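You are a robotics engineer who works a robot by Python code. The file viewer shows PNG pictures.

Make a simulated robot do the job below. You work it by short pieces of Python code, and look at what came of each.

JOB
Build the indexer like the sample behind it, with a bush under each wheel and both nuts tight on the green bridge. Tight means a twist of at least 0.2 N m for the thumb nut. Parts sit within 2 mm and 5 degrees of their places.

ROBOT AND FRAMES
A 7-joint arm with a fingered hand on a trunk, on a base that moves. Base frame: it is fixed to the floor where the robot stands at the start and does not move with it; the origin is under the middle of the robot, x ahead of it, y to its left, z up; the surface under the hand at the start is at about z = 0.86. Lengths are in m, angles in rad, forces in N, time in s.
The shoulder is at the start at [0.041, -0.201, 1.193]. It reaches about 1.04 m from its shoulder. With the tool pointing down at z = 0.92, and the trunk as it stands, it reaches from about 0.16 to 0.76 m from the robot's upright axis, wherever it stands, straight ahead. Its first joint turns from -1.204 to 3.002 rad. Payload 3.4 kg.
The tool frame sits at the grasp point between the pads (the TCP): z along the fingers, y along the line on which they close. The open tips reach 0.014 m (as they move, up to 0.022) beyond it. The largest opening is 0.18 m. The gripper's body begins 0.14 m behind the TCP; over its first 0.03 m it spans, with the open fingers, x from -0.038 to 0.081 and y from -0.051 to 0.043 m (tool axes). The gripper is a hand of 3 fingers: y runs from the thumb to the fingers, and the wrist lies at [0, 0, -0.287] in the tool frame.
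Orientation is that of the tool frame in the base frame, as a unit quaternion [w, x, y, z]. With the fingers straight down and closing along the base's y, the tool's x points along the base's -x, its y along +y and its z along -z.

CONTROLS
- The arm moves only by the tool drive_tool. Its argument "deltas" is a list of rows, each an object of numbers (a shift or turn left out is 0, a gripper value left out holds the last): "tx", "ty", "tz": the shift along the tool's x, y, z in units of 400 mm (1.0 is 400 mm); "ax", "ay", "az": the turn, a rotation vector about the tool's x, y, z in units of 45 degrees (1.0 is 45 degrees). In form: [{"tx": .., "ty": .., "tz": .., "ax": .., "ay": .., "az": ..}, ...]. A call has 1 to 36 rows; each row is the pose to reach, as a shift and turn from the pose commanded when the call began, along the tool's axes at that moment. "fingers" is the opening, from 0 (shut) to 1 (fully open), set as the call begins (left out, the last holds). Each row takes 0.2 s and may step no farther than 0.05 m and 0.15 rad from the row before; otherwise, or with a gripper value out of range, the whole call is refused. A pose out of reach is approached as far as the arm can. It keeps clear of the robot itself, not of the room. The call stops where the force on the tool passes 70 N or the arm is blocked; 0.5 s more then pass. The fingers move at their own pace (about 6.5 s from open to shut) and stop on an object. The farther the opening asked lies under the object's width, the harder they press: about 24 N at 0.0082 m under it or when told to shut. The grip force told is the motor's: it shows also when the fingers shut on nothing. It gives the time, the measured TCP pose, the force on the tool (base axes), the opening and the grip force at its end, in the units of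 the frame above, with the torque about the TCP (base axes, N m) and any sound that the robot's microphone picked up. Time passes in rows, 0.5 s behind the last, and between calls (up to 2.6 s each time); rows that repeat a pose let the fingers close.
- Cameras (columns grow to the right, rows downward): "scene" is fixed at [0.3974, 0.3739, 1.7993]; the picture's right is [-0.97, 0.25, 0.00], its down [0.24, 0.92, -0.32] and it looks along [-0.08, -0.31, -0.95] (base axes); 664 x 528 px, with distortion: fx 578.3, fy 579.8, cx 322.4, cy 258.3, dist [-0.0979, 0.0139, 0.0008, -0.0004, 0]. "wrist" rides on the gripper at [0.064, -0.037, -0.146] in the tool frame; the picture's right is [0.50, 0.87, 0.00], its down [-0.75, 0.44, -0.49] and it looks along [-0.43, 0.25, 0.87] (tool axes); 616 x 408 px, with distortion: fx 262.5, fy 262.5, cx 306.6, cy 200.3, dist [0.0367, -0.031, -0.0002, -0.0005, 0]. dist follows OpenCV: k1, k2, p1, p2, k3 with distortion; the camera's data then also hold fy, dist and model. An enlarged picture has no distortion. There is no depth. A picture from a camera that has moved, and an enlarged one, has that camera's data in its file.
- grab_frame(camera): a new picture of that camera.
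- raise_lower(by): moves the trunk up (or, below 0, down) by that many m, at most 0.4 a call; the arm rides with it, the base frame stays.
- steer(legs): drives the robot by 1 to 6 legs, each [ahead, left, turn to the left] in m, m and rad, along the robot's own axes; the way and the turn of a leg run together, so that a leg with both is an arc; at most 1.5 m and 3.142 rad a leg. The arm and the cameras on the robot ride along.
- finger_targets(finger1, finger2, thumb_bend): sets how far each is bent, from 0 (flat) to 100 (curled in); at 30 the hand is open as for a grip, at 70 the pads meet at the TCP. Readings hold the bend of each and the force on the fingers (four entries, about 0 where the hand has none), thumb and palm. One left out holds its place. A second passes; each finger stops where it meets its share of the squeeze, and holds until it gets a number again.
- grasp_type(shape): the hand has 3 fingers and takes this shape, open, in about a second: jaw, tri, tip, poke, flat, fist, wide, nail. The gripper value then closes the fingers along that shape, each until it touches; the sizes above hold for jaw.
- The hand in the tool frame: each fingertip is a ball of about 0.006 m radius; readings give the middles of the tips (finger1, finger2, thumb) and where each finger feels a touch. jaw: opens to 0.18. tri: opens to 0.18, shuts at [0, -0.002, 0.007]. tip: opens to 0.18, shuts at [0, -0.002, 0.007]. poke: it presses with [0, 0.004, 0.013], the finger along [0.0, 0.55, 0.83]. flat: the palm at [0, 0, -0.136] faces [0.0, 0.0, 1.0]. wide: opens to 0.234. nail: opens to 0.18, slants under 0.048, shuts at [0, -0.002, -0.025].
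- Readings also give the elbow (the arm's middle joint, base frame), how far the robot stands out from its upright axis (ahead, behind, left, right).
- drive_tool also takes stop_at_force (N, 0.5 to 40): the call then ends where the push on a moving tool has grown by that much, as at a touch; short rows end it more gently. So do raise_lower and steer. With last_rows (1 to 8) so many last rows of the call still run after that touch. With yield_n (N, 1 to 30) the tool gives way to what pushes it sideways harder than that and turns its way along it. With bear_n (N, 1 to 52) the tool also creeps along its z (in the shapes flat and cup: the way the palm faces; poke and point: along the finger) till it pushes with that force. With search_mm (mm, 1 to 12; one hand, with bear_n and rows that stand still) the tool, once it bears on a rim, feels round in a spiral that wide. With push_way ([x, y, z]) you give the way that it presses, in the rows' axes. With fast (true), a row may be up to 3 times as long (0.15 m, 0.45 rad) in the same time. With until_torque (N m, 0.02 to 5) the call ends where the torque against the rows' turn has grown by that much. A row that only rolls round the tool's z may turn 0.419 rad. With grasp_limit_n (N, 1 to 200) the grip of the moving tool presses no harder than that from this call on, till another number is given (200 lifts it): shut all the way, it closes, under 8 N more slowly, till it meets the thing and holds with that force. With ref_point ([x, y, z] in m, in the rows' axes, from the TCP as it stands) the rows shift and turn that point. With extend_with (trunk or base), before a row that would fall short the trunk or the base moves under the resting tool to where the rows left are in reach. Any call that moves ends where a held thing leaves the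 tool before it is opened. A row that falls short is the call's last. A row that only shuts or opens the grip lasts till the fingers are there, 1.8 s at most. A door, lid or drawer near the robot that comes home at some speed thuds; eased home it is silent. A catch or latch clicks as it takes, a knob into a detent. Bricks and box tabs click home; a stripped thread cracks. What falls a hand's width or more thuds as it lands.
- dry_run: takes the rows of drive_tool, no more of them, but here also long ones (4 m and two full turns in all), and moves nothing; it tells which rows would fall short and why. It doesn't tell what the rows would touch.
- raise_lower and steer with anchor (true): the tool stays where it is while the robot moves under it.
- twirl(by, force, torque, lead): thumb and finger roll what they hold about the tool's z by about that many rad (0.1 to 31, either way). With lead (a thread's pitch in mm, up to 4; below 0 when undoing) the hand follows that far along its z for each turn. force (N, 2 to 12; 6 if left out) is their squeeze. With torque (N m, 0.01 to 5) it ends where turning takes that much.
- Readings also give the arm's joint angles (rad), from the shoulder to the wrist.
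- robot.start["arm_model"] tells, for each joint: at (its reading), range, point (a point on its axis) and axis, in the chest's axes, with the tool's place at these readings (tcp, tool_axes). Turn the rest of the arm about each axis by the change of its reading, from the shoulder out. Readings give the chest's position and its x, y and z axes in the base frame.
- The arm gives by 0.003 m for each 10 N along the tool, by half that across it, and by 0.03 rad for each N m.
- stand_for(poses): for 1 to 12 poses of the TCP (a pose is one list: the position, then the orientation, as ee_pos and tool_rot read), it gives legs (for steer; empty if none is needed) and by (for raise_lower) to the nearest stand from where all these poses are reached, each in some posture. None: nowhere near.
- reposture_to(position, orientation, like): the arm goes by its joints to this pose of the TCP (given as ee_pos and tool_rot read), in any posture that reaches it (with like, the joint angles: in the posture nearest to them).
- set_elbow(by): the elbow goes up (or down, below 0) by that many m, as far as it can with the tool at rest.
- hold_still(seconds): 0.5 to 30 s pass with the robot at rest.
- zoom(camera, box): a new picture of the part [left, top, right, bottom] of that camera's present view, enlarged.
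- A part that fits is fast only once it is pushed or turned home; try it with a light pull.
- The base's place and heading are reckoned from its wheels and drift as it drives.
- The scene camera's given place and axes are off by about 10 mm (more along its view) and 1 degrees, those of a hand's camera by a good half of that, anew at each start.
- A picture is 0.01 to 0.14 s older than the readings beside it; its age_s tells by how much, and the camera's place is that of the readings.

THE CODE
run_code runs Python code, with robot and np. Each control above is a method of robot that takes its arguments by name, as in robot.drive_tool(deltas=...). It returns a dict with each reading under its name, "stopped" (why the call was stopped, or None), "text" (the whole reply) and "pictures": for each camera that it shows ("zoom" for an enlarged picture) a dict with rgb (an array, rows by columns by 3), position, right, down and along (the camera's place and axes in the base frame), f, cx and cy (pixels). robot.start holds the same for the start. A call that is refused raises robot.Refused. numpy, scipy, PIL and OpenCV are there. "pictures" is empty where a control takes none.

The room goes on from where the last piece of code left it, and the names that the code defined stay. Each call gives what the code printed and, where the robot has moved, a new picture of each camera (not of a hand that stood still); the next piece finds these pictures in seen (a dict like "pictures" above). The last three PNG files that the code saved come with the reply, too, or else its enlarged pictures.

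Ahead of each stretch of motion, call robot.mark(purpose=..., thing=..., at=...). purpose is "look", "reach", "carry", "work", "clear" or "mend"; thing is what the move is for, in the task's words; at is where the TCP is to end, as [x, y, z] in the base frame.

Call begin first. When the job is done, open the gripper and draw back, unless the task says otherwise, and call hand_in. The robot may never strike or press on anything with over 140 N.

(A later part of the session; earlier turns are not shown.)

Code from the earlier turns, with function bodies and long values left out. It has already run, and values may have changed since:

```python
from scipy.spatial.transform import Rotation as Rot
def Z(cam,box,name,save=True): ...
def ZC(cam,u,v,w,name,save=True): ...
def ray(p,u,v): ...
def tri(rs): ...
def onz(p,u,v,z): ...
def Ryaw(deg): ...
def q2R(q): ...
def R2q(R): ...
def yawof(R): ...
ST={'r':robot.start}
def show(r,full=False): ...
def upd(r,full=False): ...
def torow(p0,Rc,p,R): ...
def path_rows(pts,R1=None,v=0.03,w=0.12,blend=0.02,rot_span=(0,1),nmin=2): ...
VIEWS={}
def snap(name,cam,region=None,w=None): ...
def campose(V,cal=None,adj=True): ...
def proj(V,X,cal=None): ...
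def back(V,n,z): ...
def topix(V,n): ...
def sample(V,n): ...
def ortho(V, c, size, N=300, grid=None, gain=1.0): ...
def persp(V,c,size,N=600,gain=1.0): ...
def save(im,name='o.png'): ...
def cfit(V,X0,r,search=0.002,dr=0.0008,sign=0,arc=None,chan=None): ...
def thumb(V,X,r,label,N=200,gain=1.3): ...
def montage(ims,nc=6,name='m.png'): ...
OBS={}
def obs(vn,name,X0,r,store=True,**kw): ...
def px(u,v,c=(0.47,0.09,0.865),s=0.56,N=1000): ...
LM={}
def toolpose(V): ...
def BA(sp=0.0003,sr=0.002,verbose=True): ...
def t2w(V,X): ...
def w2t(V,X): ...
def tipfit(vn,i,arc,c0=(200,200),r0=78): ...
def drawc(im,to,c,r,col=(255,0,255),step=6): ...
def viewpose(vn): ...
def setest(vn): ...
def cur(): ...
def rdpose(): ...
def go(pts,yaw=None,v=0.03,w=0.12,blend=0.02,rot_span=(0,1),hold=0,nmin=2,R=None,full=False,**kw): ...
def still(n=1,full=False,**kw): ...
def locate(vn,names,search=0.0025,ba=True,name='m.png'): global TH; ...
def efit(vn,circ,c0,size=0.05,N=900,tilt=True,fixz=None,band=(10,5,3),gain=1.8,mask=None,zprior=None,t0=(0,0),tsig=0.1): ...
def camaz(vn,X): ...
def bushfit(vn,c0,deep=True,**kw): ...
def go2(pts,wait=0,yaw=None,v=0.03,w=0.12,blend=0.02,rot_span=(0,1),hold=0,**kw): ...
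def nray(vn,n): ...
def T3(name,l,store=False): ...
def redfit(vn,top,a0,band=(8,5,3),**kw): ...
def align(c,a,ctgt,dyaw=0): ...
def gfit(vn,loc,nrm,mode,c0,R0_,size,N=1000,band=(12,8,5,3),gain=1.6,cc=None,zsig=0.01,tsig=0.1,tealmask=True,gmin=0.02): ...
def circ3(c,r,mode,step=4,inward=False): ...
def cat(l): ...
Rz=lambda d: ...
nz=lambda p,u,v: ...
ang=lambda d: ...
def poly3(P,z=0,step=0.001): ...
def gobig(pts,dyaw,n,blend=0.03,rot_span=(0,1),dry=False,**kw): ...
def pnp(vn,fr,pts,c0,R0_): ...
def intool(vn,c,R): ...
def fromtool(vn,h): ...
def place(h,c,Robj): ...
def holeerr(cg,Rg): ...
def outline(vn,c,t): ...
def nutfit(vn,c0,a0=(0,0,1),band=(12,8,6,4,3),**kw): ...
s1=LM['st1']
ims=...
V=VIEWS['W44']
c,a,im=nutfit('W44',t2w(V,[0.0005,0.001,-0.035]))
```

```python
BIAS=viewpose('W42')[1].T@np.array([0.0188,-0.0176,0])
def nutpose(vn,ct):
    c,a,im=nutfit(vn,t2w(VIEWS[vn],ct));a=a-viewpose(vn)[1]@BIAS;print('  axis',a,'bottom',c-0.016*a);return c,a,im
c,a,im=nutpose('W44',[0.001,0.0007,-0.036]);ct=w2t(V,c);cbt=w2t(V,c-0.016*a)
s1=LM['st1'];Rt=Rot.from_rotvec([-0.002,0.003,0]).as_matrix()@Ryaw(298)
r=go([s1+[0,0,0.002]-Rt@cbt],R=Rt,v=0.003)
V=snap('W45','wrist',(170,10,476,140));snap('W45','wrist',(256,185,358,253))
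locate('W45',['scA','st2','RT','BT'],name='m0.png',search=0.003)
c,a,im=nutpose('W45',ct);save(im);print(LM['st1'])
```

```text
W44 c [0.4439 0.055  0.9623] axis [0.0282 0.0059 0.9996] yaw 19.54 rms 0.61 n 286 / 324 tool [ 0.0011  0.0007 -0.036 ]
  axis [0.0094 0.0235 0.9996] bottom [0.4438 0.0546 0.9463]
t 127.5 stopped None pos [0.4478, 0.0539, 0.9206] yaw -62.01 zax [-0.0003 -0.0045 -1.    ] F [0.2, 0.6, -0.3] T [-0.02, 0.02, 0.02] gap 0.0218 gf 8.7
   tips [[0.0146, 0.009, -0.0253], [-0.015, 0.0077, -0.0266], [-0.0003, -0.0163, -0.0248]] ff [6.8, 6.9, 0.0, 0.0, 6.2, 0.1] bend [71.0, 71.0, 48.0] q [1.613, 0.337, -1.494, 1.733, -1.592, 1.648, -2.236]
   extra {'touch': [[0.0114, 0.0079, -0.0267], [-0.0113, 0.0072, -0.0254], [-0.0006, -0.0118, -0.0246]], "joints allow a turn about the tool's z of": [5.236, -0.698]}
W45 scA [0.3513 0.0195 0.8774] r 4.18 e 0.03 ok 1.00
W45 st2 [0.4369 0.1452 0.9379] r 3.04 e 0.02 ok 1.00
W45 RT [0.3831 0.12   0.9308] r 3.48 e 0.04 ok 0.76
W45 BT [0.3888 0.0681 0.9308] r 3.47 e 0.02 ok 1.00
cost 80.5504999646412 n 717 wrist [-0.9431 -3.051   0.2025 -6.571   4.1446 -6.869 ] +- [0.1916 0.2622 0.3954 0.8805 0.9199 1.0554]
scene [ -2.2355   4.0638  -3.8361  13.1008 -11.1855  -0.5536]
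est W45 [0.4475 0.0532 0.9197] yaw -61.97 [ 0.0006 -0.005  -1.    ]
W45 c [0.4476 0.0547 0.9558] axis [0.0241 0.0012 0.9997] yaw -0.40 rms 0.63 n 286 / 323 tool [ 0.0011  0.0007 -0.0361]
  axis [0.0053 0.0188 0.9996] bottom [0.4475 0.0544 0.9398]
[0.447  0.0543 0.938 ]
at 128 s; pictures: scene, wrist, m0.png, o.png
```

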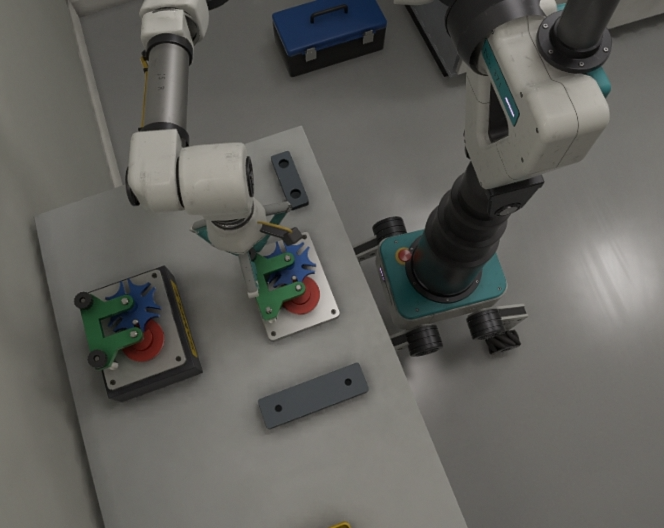

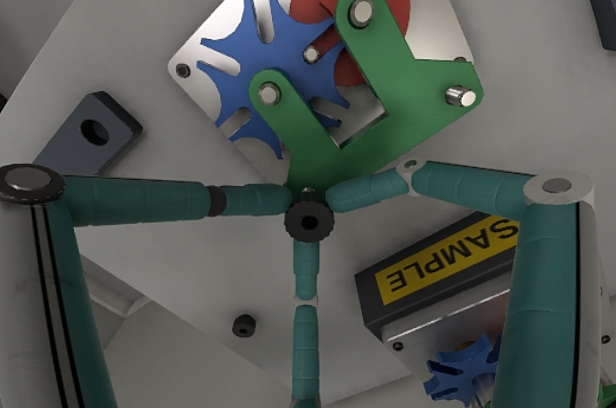

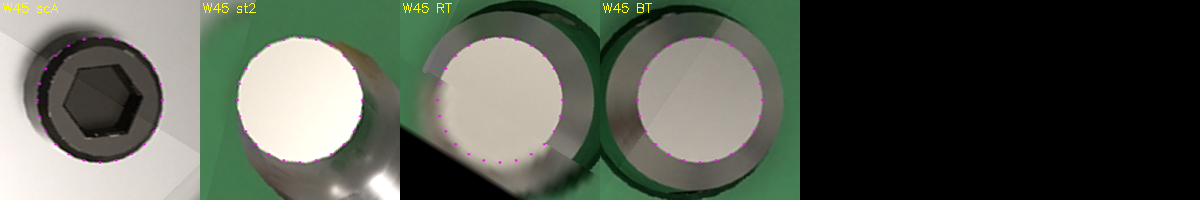

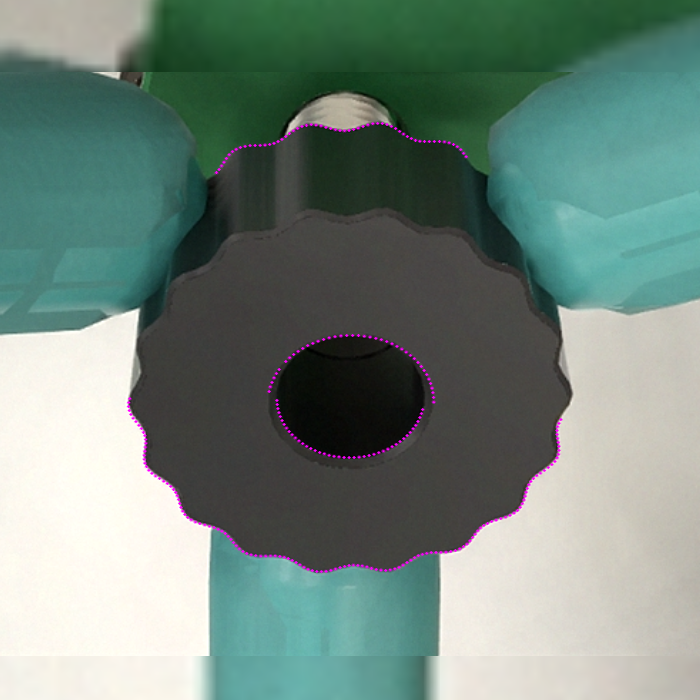

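```python
p,R=cur();d=np.array([-0.0004,-0.0002,0])
r=go([p+d+[0,0,-0.001],p+d+[0,0,-0.012]],v=0.0013,blend=0.0005,hold=1,stop_at_force=2.5)
V=snap('W46','wrist',(160,50,485,118));snap('W46','wrist',(256,185,358,253))
locate('W46',['scA','st2','BT'],name='m0.png',search=0.003)
c,a,im=nutpose('W46',ct);save(im);print(LM['st1'])
```

```text
t 129.2 stopped stopped in row 6: the force on the tool changed by as much as was asked; the commanded pose now lies on the row's line, as far along as the tool got pos [0.4471, 0.0537, 0.9182] yaw -62.01 zax [-0.0003 -0.0045 -1.    ] F [0.0, 0.4, -0.2] T [-0.01, -0.02, 0.01] gap 0.0221 gf 10.2
   tips [[0.0146, 0.009, -0.0253], [-0.015, 0.0077, -0.0266], [-0.0001, -0.0162, -0.0261]] ff [8.5, 7.9, 0.0, 0.0, 7.6, 0.0] bend [71.0, 71.0, 48.0] q [1.609, 0.335, -1.496, 1.733, -1.595, 1.646, -2.236]
   extra {'touch': [[0.0108, 0.007, -0.0256], [-0.0111, 0.0068, -0.0261], [-0.0001, -0.0125, -0.0256]], "joints allow a turn about the tool's z of": [5.236, -0.698], 'stopped in row 6': "the force on the tool changed by as much as was asked; the commanded pose now lies on the row's line, as far along as the tool got"}
W46 scA [0.3517 0.0193 0.8774] r 4.19 e 0.03 ok 1.00
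W46 st2 [0.437  0.1444 0.938 ] r 3.02 e 0.02 ok 1.00
W46 BT [0.3891 0.0678 0.9307] r 3.47 e 0.02 ok 1.00
cost 81.21409129684105 n 729 wrist [-0.9398 -3.0517  0.2258 -6.6172  4.1287 -6.9369] +- [0.1887 0.2621 0.3948 0.8759 0.9101 1.0516]
scene [ -2.2435   3.9147  -3.8395  12.9348 -11.1632  -0.5466]
est W46 [0.4475 0.0535 0.9177] yaw -61.98 [ 0.0001 -0.0042 -1.    ]
W46 c [0.4477 0.0547 0.9542] axis [ 0.0424 -0.0225  0.9988] yaw 20.14 rms 0.63 n 283 / 323 tool [ 0.0008  0.0007 -0.0365]
  axis [ 0.0235 -0.005   0.9988] bottom [0.4474 0.0548 0.9382]
[0.447  0.0543 0.938 ]
at 129 s; pictures: scene, wrist, m0.png, o.png
```

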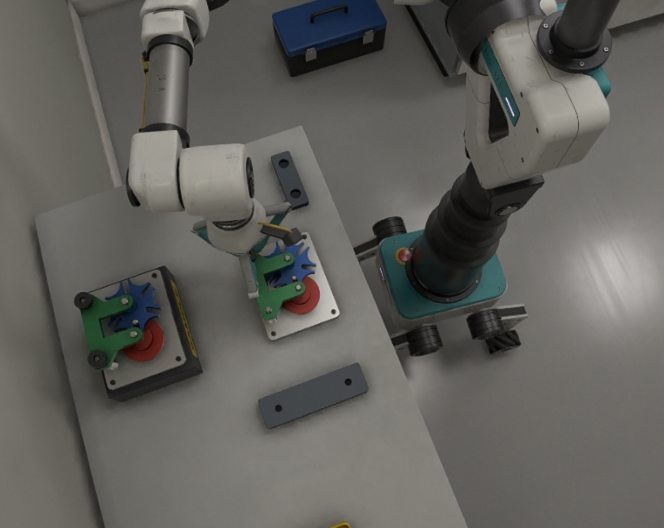

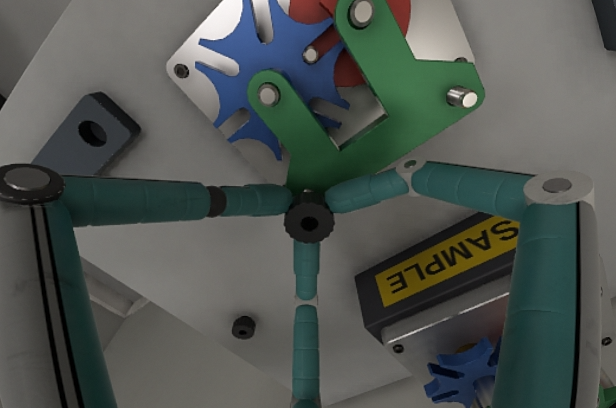

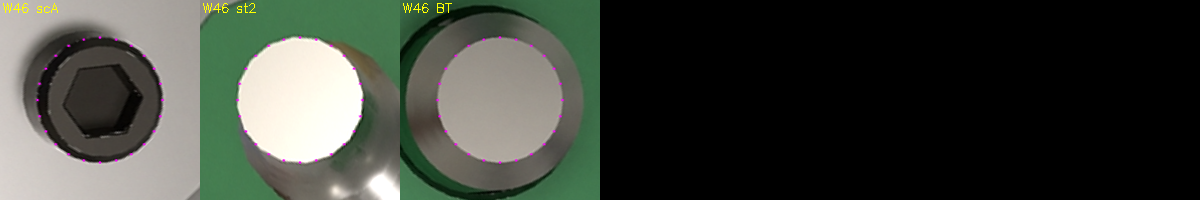

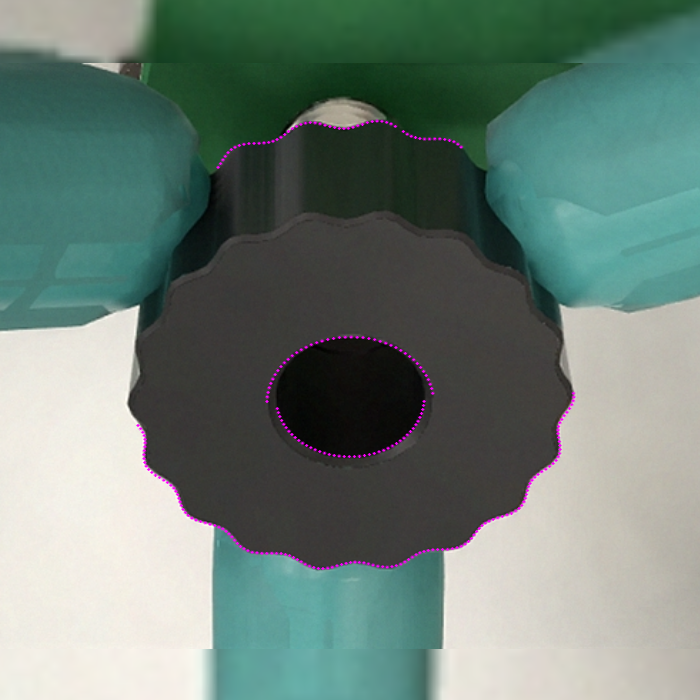

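```python
p,R=cur()
robot.mark(purpose='work',thing='thumb nut',at=[p[0],p[1],0.905])
r=go([p+[-0.0005,-0.0004,0]],nmin=2,hold=3,bear_n=3)
V=snap('W47','wrist',(160,50,485,118));snap('W47','wrist',(256,185,358,253))
locate('W47',['scA','st2','BT'],name='m0.png',search=0.003)
c,a,im=nutpose('W47',[0.0008,0.0007,-0.0365]);save(im);print(LM['st1'])
```

```text
t 130.3 stopped None pos [0.4469, 0.0528, 0.9177] yaw -62.01 zax [-0.0003 -0.0045 -1.    ] F [-0.7, 1.0, 4.2] T [-0.05, -0.02, 0.01] gap 0.0222 gf 10.8
   tips [[0.0146, 0.009, -0.0253], [-0.015, 0.0077, -0.0266], [-0.0001, -0.0162, -0.0261]] ff [9.7, 7.8, 0.0, 0.0, 8.0, 0.0] bend [71.0, 71.0, 48.0] q [1.607, 0.337, -1.496, 1.735, -1.597, 1.644, -2.236]
   extra {'mean force': [-0.96, 1.08, 2.54], 'touch': [[0.011, 0.008, -0.026], [-0.0115, 0.0073, -0.0256], [0.0007, -0.0121, -0.0258]], "joints allow a turn about the tool's z of": [5.236, -0.698]}
W47 scA [0.3514 0.0186 0.8774] r 4.19 e 0.03 ok 1.00
W47 st2 [0.4366 0.1438 0.938 ] r 3.03 e 0.02 ok 1.00
W47 BT [0.3888 0.0671 0.9307] r 3.47 e 0.02 ok 1.00
cost 82.23506667180175 n 741 wrist [-0.9144 -3.0504  0.2309 -6.6585  4.1142 -6.9295] +- [0.1867 0.2622 0.3948 0.8727 0.903  1.0478]
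scene [ -2.2785   3.744   -3.8496  12.7786 -11.106   -0.5118]
est W47 [0.4473 0.0531 0.9169] yaw -61.95 [ 0.0005 -0.0035 -1.    ]
W47 c [0.4476 0.0543 0.954 ] axis [ 0.0568 -0.0442  0.9974] yaw -0.03 rms 0.72 n 284 / 324 tool [ 0.0007  0.0008 -0.037 ]
  axis [ 0.038  -0.0266  0.9973] bottom [0.447  0.0547 0.938 ]
[0.447  0.0543 0.938 ]
at 130 s; pictures: scene, wrist, m0.png, o.png
```

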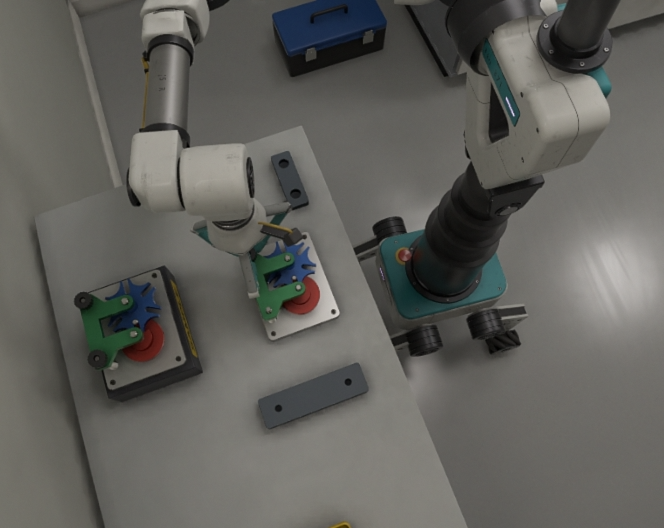

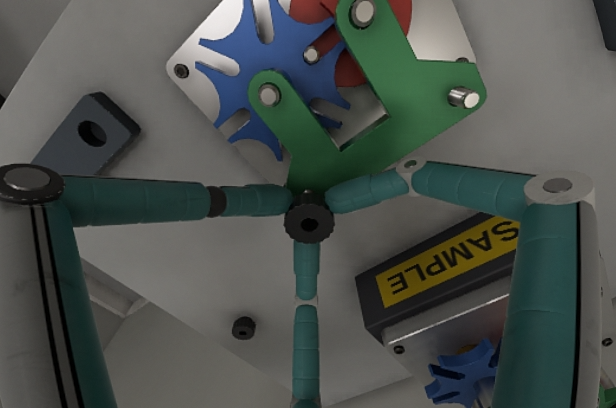

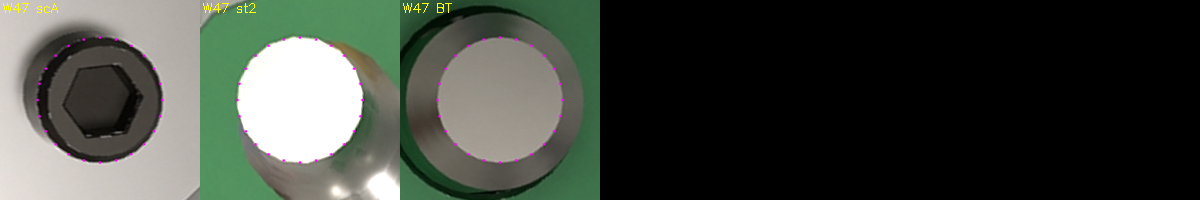

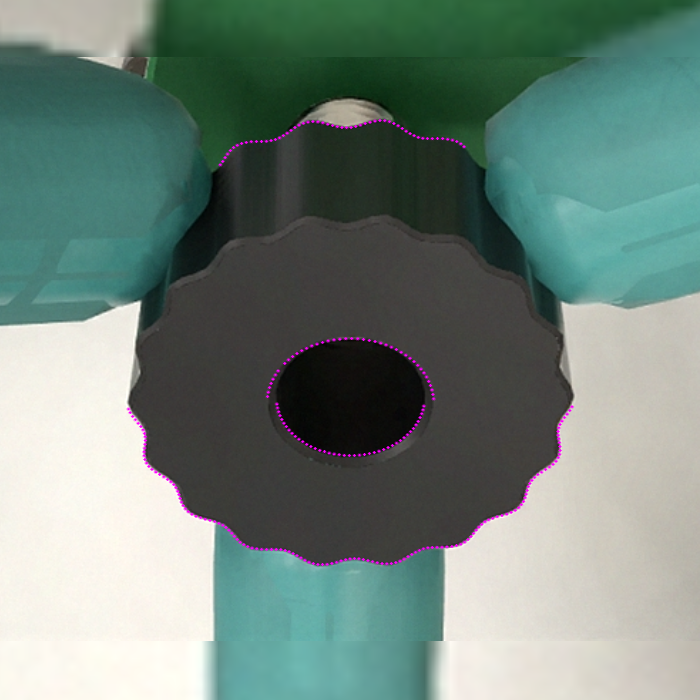

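```python
def look(vn,ct,lms=('scA','st2','BT'),reg=(160,50,485,118)):
    global V
    V=snap(vn,'wrist',reg);snap(vn,'wrist',(256,185,358,253))
    locate(vn,list(lms),name='m0.png',search=0.003)
    c,a,im=nutpose(vn,ct);save(im);return c,a
p,R=cur()
r=go([p+[-0.0006,0.0007,0]],nmin=2,hold=4,bear_n=2)
c,a=look('W48',[0.0008,0.0007,-0.0365]);print(LM['st1'])
```

```text
t 131.8 stopped None pos [0.4469, 0.0531, 0.918] yaw -62.01 zax [-0.0003 -0.0045 -1.    ] F [-0.8, -0.6, 1.8] T [0.01, 0.0, 0.0] gap 0.0222 gf 9.9
   tips [[0.0146, 0.009, -0.0253], [-0.015, 0.0077, -0.0266], [-0.0001, -0.0162, -0.0261]] ff [9.0, 8.0, 0.0, 0.0, 8.3, 0.0] bend [71.0, 71.0, 48.0] q [1.609, 0.335, -1.496, 1.733, -1.595, 1.644, -2.236]
   extra {'mean force': [-1.02, -0.37, 1.92], 'touch': [[0.0105, 0.0074, -0.0263], [-0.0111, 0.0072, -0.0272], [-0.0004, -0.0122, -0.0259]], "joints allow a turn about the tool's z of": [5.236, -0.698]}
W48 scA [0.3513 0.0185 0.8774] r 4.19 e 0.03 ok 1.00
W48 st2 [0.4366 0.1438 0.938 ] r 3.03 e 0.02 ok 1.00
W48 BT [0.3888 0.067  0.9307] r 3.47 e 0.02 ok 1.00
cost 83.20098762968317 n 753 wrist [-0.8916 -3.0487  0.2353 -6.693   4.1068 -6.915 ] +- [0.1852 0.2624 0.3949 0.8702 0.8977 1.0447]
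scene [ -2.3111   3.6047  -3.8552  12.654  -11.0529  -0.4814]
est W48 [0.4472 0.0534 0.9172] yaw -61.97 [ 0.0002 -0.0035 -1.    ]
W48 c [0.4476 0.0545 0.9539] axis [ 0.0499 -0.0285  0.9983] yaw -0.07 rms 0.72 n 285 / 324 tool [ 0.0007  0.0008 -0.0367]
  axis [ 0.0311 -0.0109  0.9983] bottom [0.4471 0.0547 0.938 ]
[0.447  0.0543 0.938 ]
at 132 s; pictures: scene, wrist, m0.png, o.png
```

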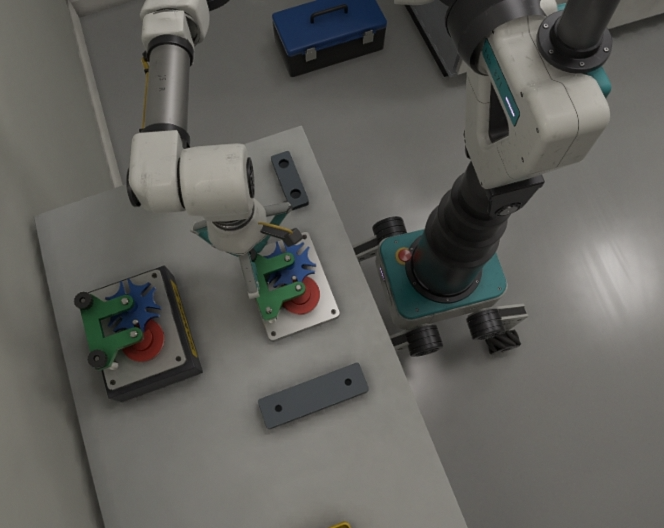

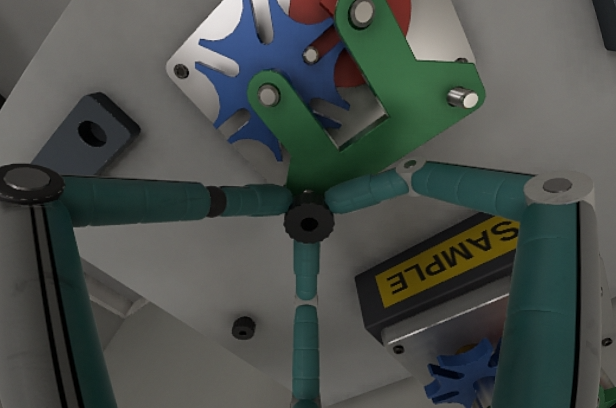

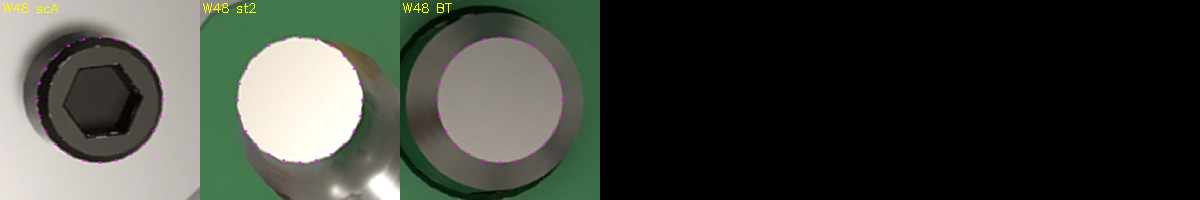

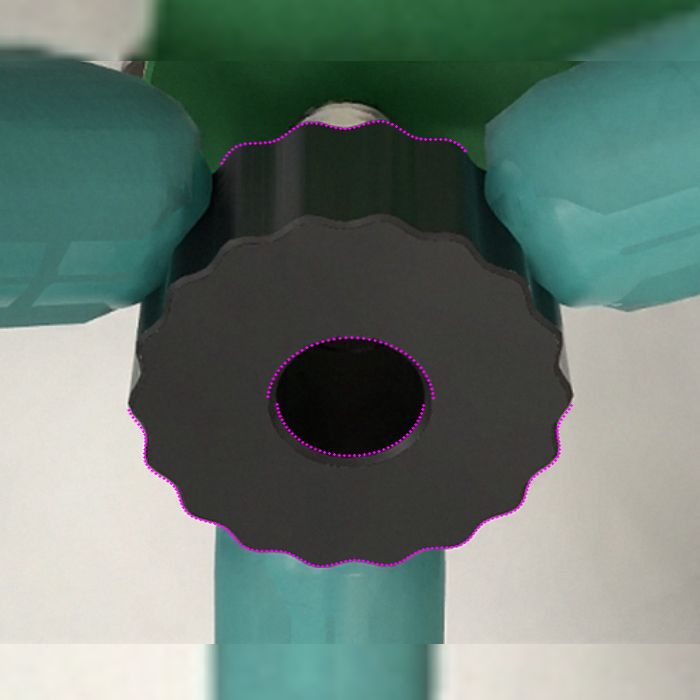

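```python
def turn(ang_,n,ref=(0.0007,0.0007,-0.028),lat=(0,0,0),lead=0.0,hold=0,**kw):
    p,R=cur();u=np.arange(1,n+1)/n;e=min(0.45,1.5/n)
    s=np.where(u<e,u*u/(2*e),np.where(u>1-e,1-e-(1-u)**2/(2*e),u-e/2))/(1-e);l=R.T@np.array(lat)
    rows=[dict(tx=float(l[0]*min(1,3*k)/0.4),ty=float(l[1]*min(1,3*k)/0.4),tz=float((l[2]*min(1,3*k)+lead*ang_*k/2/np.pi)/0.4),az=float(ang_*k/(np.pi/4))) for k in s]
    r=upd(robot.drive_tool(deltas=rows+[rows[-1]]*hold,ref_point=list(ref),**kw));ST['est']=rdpose();return r
r=turn(4.8,18,lat=(-0.0004,0,0),hold=2,bear_n=2.5,until_torque=0.15)
V=snap('W49','wrist')
def vis(vn):
    V=VIEWS[vn]
    for k in('scA','scB','scC','scD','RT','BT','st2','nut1','scS'):
        u,v=topix(V,proj(V,LM[k]));print(k,round(float(u)),round(float(v)),end='; ')
vis('W49');c,a,im=nutpose('W49',[0.0008,0.0007,-0.0365]);save(im)
```

```text
t 135.9 stopped None pos [0.4464, 0.0527, 0.9097] yaw 22.84 zax [-0.0051 -0.0051 -1.    ] F [0.2, -1.4, 1.1] T [0.06, 0.07, 0.05] gap 0.0214 gf 9.9
   tips [[0.0146, 0.009, -0.0253], [-0.0141, 0.0091, -0.0267], [0.0, -0.0152, -0.0255]] ff [9.0, 8.5, 0.0, 0.0, 9.5, 0.0] bend [71.0, 71.0, 48.0] q [1.515, 0.326, -1.401, 1.731, -1.67, 1.721, 2.557]
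   extra {'mean force': [0.18, -2.36, 1.56], 'touch': [[0.0121, 0.0079, -0.0264], [-0.0119, 0.0073, -0.0266], [0.0009, -0.0128, -0.0258]], "joints allow a turn about the tool's z of": [0.524, -5.411]}
scA 407 29; scB 278 152; scC 509 192; scD 392 263; RT 466 230; BT 417 168; st2 404 302; nut1 -19 93; scS 119 322; W49 c [0.4469 0.0544 0.9456] axis [0.008  0.0188 0.9998] yaw 5.75 rms 0.64 n 286 / 324 tool [ 0.001   0.0007 -0.0365]
  axis [-0.0112  0.0016  0.9999] bottom [0.447  0.0544 0.9296]
at 136 s; pictures: scene, wrist, o.png
```

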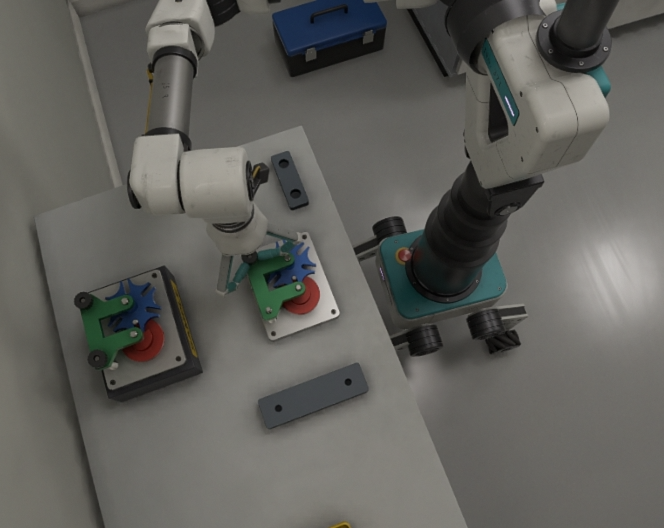

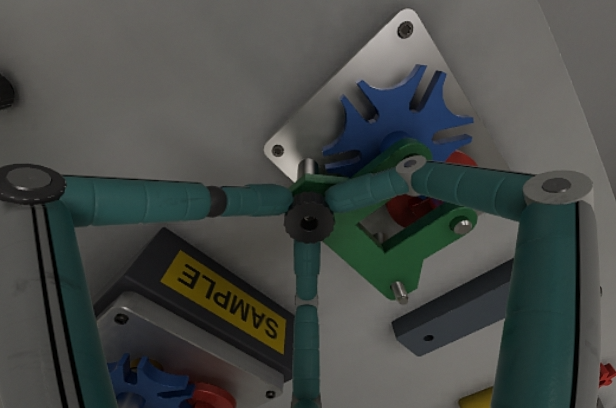

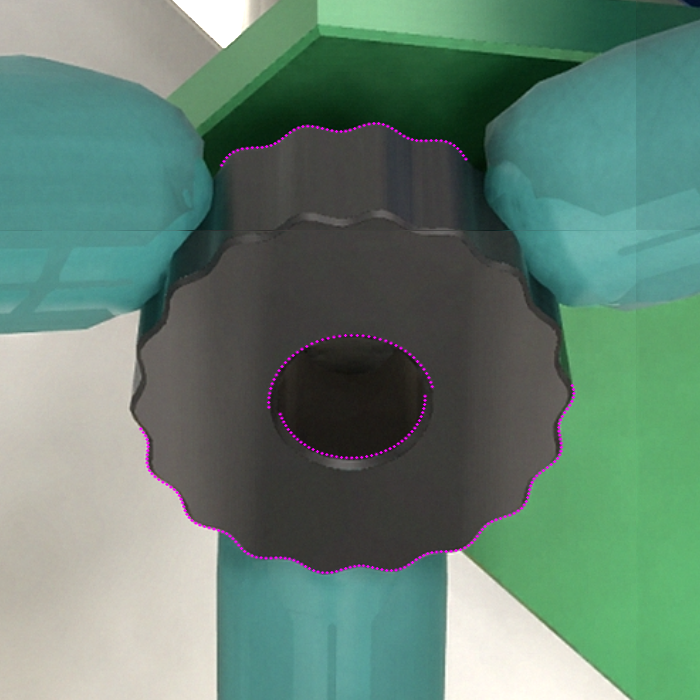

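```python
locate('W49',['scA','scB','RT','st2'],name='m0.png',search=0.003)
c,a,im=nutpose('W49',[0.0008,0.0007,-0.0365])
p,R=cur();s1=LM['st1']
tg=np.array([s1[0],s1[1],p[2]+0.0035])-R@np.array([0.0004,0.0004,0]);print(p,tg)
r=still(1,fingers=0.175)
tg[1]-=0.0004;tg[2]+=0.0004
r=go([tg],nmin=2)
r=upd(robot.twirl(by=6.3,force=8,torque=0.25,lead=1.25),True);ST['est']=rdpose()
V=snap('W50','wrist');vis('W50')
c,a,im=nutpose('W50',w2t(V,[s1[0],s1[1],0.9444]));save(im)
```

```text
W49 scA [0.3526 0.019  0.8774] r 4.16 e 0.02 ok 1.00
W49 scB [0.4555 0.0302 0.8774] r 4.16 e 0.03 ok 0.95
W49 RT [0.3841 0.1188 0.9307] r 3.56 e 0.11 ok 0.86
W49 st2 [0.4372 0.1437 0.938 ] r 2.99 e 0.05 ok 0.95
cost 84.87268440076278 n 767 wrist [-0.8959 -3.0296  0.2223 -6.5743  4.1598 -6.9396] +- [0.1823 0.2597 0.3935 0.8491 0.8867 1.0378]
scene [ -2.3784   3.6374  -3.8532  12.6825 -10.9915  -0.5292]
est W49 [0.4477 0.0539 0.9098] yaw 22.87 [-0.0041 -0.0033 -1.    ]
W49 c [0.4466 0.0542 0.9463] axis [0.0082 0.0192 0.9998] yaw 5.76 rms 0.63 n 285 / 323 tool [ 0.001   0.0007 -0.0365]
  axis [-0.011   0.0021  0.9999] bottom [0.4468 0.0542 0.9303]
[0.4477 0.0539 0.9098] [0.4475 0.0541 0.9133]
t 137.3 stopped None pos [0.4479, 0.0541, 0.9099] yaw 23.18 zax [-0.0035 -0.0028 -1.    ] F [0.3, 0.5, 0.3] T [0.01, -0.01, -0.01] gap 0.0311 gf 0.1
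   tips [[0.0193, 0.0109, -0.025], [-0.0199, 0.0106, -0.0253], [0.0002, -0.0221, -0.0252]] ff [0.0, 0.0, 0.0, 0.1, 0.1, 0.1] bend [69.0, 69.0, 48.0] q [1.515, 0.326, -1.403, 1.73, -1.672, 1.721, 2.555]
   extra {'mean force': [0.48, -0.85, 1.1], "joints allow a turn about the tool's z of": [0.524, -5.411]}
t 138.1 stopped None pos [0.4484, 0.0549, 0.9136] yaw 23.18 zax [-0.0035 -0.0028 -1.    ] F [0.3, -0.1, 0.0] T [0.0, 0.03, -0.01] gap 0.032 gf 0.0
   tips [[0.0193, 0.0109, -0.025], [-0.0199, 0.0106, -0.0253], [0.0002, -0.0221, -0.0252]] ff [0.1, 0.0, 0.1, 0.0, 0.0, 0.1] bend [68.0, 69.0, 48.0] q [1.52, 0.325, -1.398, 1.73, -1.667, 1.726, 2.557]
   extra {"joints allow a turn about the tool's z of": [0.524, -5.411]}
t 160.8 stopped None pos [0.4448, 0.0542, 0.9121] yaw 22.01 zax [-0.0047 -0.007  -1.    ] F [0.3, 0.6, 0.8] T [-0.03, -0.01, 0.03] gap 0.0316 gf 0.0
   tips [[0.0186, 0.0104, -0.0252], [-0.0199, 0.0106, -0.0253], [0.0002, -0.0221, -0.0252]] ff [0.0, 0.0, 0.0, 0.1, 0.1, 0.0] bend [69.0, 68.0, 48.0] q [1.47, 0.319, -1.346, 1.735, -1.707, 1.772, 2.571]
   extra {'mean force': [0.69, 0.6, 0.08], 'fingers rolled': 6.301, 'strokes': 3}
clock: 160.8
ee_pos: [0.4448, 0.0542, 0.9121]
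tool_rot: [-0.003, -0.191, 0.982, -0.003]
wrist_force: [0.3, 0.6, 0.8]
mean force: [0.69, 0.6, 0.08]
torque: [-0.03, -0.01, 0.03]
finger_gap: 0.0316
gripper_force: 0.0
shape: nail
bend: [69.0, 68.0, 48.0]
finger forces: [0.0, 0.0, 0.0, 0.1, 0.1, 0.0]
fingertips: [[0.0186, 0.0104, -0.0252], [-0.0199, 0.0106, -0.0253], [0.0002, -0.0221, -0.0252]]
joint angles: [1.47, 0.319, -1.346, 1.735, -1.707, 1.772, 2.571]
elbow: [0.412, -0.2912, 1.1389]
trunk travel left (down, up): [-0.301, 0.241]
robot x, y, heading: [-0.0022, -0.0012, 0.003]
stands out: [0.557, 0.255, 0.237, 0.362]
chest position: [0.0256, -0.0017, 1.1947]
chest axes: [[0.9973, 0.0002, -0.074], [0.0, 1.0, 0.0024], [0.074, -0.0024, 0.9973]]
fingers rolled: 6.301
strokes: 3
scA 400 30; scB 276 152; scC 505 188; scD 391 260; RT 461 227; BT 411 166; st2 402 299; nut1 -14 99; scS 124 321; W50 c [0.4461 0.0539 0.946 ] axis [0.0143 0.0262 0.9996] yaw 6.75 rms 0.61 n 324 / 324 tool [ 0.0001 -0.0001 -0.0338]
  axis [-0.0052  0.0094  0.9997] bottom [0.4462 0.0538 0.93  ]
at 161 s; pictures: scene, wrist, m0.png, o.png
```

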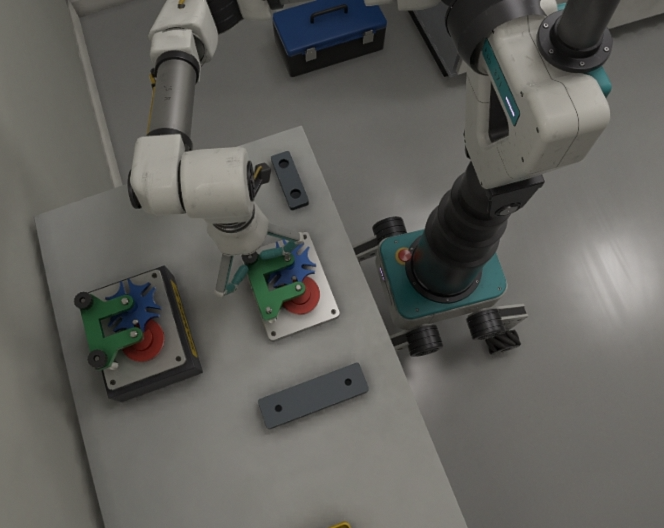

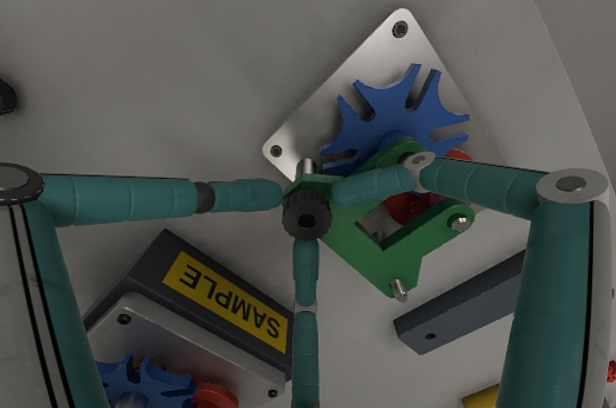

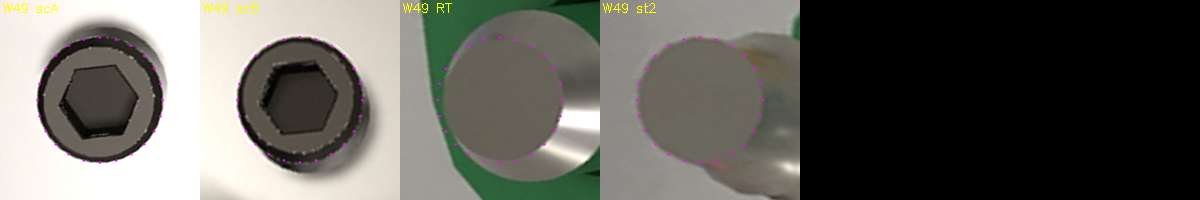

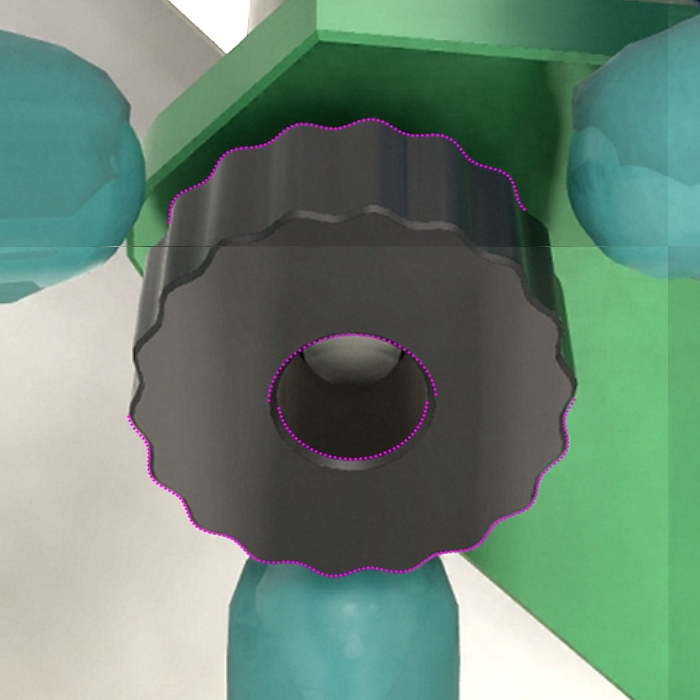

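```python
OBS.pop(('W49','RT'))
locate('W50',['scA','scB','st2'],name='m0.png',search=0.003)
def nutz(vn,s,z0):
    c,a,im=nutfit(vn,[s[0],s[1],z0],tsig=1e-5);o,_=campose(VIEWS[vn]);d=c-o;k=((s-o)[:2]@d[:2])/(d[:2]@d[:2]);X=o+k*d
    print('  on stud axis',X,'off',np.linalg.norm((X-s)[:2]));return X[2],im
z49,im0=nutz('W49',LM['st1'],0.946);z50,im1=nutz('W50',LM['st1'],0.945);montage([im0,im1],2)
```

```text
W50 scA [0.3514 0.0188 0.8774] r 4.20 e 0.02 ok 1.00
W50 scB [0.4553 0.0301 0.8774] r 4.20 e 0.03 ok 0.95
W50 st2 [0.4369 0.1452 0.938 ] r 3.03 e 0.05 ok 0.94
cost 86.22124190940784 n 777 wrist [-0.8773 -2.9946  0.2334 -6.4123  4.0549 -6.9777] +- [0.1819 0.2586 0.393  0.8382 0.89   1.0361]
scene [ -2.3931   3.5332  -3.8576  12.5884 -10.9636  -0.5227]
est W50 [0.4464 0.0541 0.9116] yaw 21.91 [-0.003  -0.0054 -1.    ]
W49 c [0.4466 0.0543 0.9461] axis [0. 0. 1.] yaw 5.91 rms 0.89 n 286 / 323 tool [ 0.001   0.0008 -0.0363]
  on stud axis [0.4468 0.0544 0.9458] off 0.00023838732641885669
W50 c [0.4465 0.0541 0.9451] axis [0. 0. 1.] yaw 6.96 rms 0.92 n 320 / 323 tool [ 0.0001 -0.0001 -0.0336]
  on stud axis [0.4467 0.0544 0.9445] off 0.00025356411528716833
at 161 s; pictures: m0.png, m.png
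```

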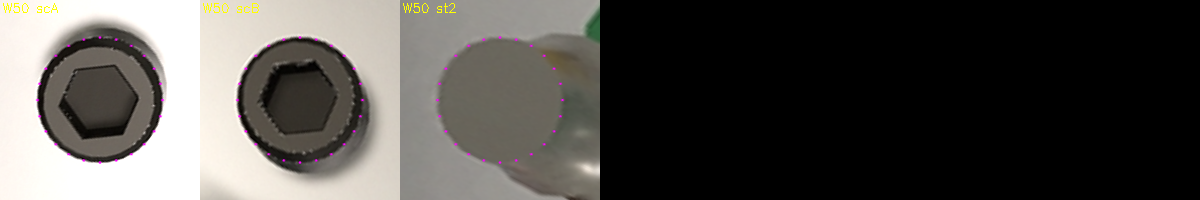

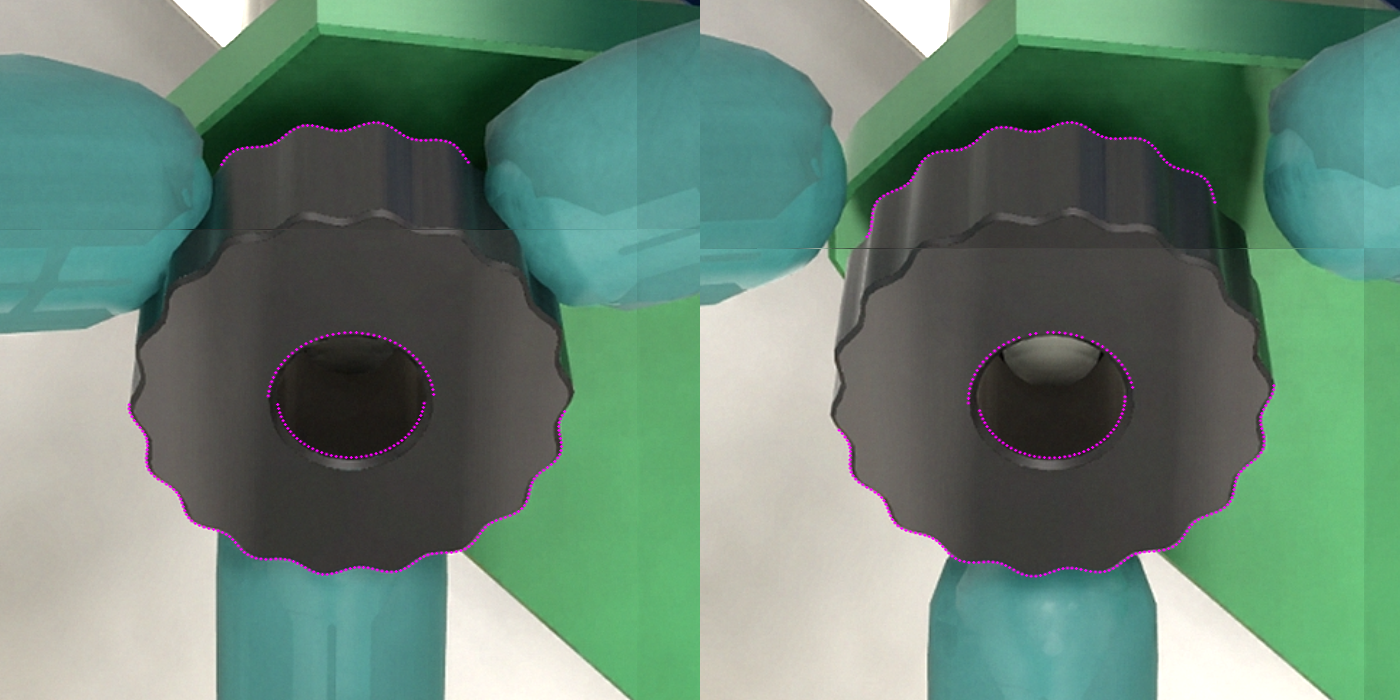

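```python
def turn(ang_,n,ref=None,lat=(0,0,0),lead=0.0,hold=0,wait=0,**kw):
    p,R=cur();u=np.arange(1,n+1)/n;e=min(0.45,1.5/n)
    s=np.where(u<e,u*u/(2*e),np.where(u>1-e,1-e-(1-u)**2/(2*e),u-e/2))/(1-e);l=R.T@np.array(lat)
    rows=[dict(tx=float(l[0]*min(1,3*k)/0.4),ty=float(l[1]*min(1,3*k)/0.4),tz=float((l[2]*min(1,3*k)+lead*ang_*k/2/np.pi)/0.4),az=float(ang_*k/(np.pi/4))) for k in s]
    if ref is not None: kw['ref_point']=list(ref)
    r=upd(robot.drive_tool(deltas=[dict(tz=0.0)]*wait+rows+[rows[-1]]*hold,**kw));ST['est']=rdpose();return r
r=turn(-5.05,15)
r=still(1,fingers=0.0,grasp_limit_n=8)
if r['gripper_force']>4 and np.hypot(*r['mean force'][:2])<4:
    r=turn(5.0,16,lead=0.00125,until_torque=0.12)
    V=snap('W51','wrist',(245,10,449,320))
    locate('W51',['scA','scB','st2'],name='m0.png',search=0.003)
    z,im=nutz('W51',LM['st1'],0.944);save(im)
```

```text
t 164.3 stopped None pos [0.446, 0.0539, 0.9126] yaw -48.41 zax [-0.0016 -0.0036 -1.    ] F [-0.7, -0.3, -0.3] T [0.01, 0.02, 0.03] gap 0.0316 gf 0.2
   tips [[0.019, 0.0107, -0.0247], [-0.0199, 0.0106, -0.0253], [0.0002, -0.0221, -0.0252]] ff [0.0, 0.1, 0.1, 0.0, 0.0, 0.0] bend [69.0, 68.0, 48.0] q [1.576, 0.333, -1.473, 1.733, -1.621, 1.662, -2.473]
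   extra {"joints allow a turn about the tool's z of": [5.411, -0.524]}
t 165.5 stopped None pos [0.446, 0.0538, 0.9122] yaw -48.41 zax [-0.0025 -0.0055 -1.    ] F [-0.9, -0.6, -0.6] T [0.02, 0.0, 0.0] gap 0.0227 gf 7.9
   tips [[0.0152, 0.0088, -0.0255], [-0.0156, 0.008, -0.025], [0.0002, -0.0172, -0.0249]] ff [5.6, 5.4, 0.0, 0.0, 6.5, 0.0] bend [71.0, 71.0, 48.0] q [1.576, 0.333, -1.475, 1.733, -1.623, 1.662, -2.471]
   extra {'mean force': [-0.14, -0.23, 0.04], 'touch': [[0.0118, 0.006, -0.0258], [-0.0109, 0.006, -0.0245], [-0.0005, -0.0131, -0.0252]], "joints allow a turn about the tool's z of": [5.411, -0.524]}
t 169.3 stopped None pos [0.4462, 0.0532, 0.9113] yaw 24.96 zax [-0.0011 -0.0043 -1.    ] F [2.3, 0.3, 0.2] T [-0.03, 0.05, 0.02] gap 0.0227 gf 8.6
   tips [[0.015, 0.0087, -0.0266], [-0.0156, 0.008, -0.025], [0.0002, -0.0172, -0.0249]] ff [3.8, 5.4, 0.1, 0.1, 5.2, 0.0] bend [71.0, 71.0, 48.0] q [1.471, 0.319, -1.349, 1.738, -1.707, 1.768, 2.524]
   extra {'touch': [[0.011, 0.007, -0.0258], [-0.0121, 0.0052, -0.0255], [-0.0004, -0.013, -0.0251]], "joints allow a turn about the tool's z of": [0.524, -5.411]}
W51 scA [0.3517 0.0189 0.8774] r 4.18 e 0.02 ok 1.00
W51 scB [0.455  0.0303 0.8774] r 4.18 e 0.04 ok 0.95
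W51 st2 [0.4364 0.1443 0.9381] r 3.01 e 0.05 ok 0.93
cost 87.19298185485184 n 789 wrist [-0.8913 -2.9741  0.2405 -6.3152  4.0852 -6.9766] +- [0.1806 0.2577 0.3924 0.8291 0.8872 1.0327]
scene [ -2.3734   3.5098  -3.8106  12.5634 -10.9743  -0.5469]
est W51 [0.4463 0.0546 0.9106] yaw 24.88 [-0.0008 -0.0043 -1.    ]
W51 c [0.4465 0.0541 0.944 ] axis [0. 0. 1.] yaw 1.11 rms 0.98 n 285 / 324 tool [ 0.0001 -0.0006 -0.0335]
  on stud axis [0.4467 0.0544 0.9434] off 0.000263333634110771
at 169 s; pictures: scene, wrist, m0.png, o.png
```

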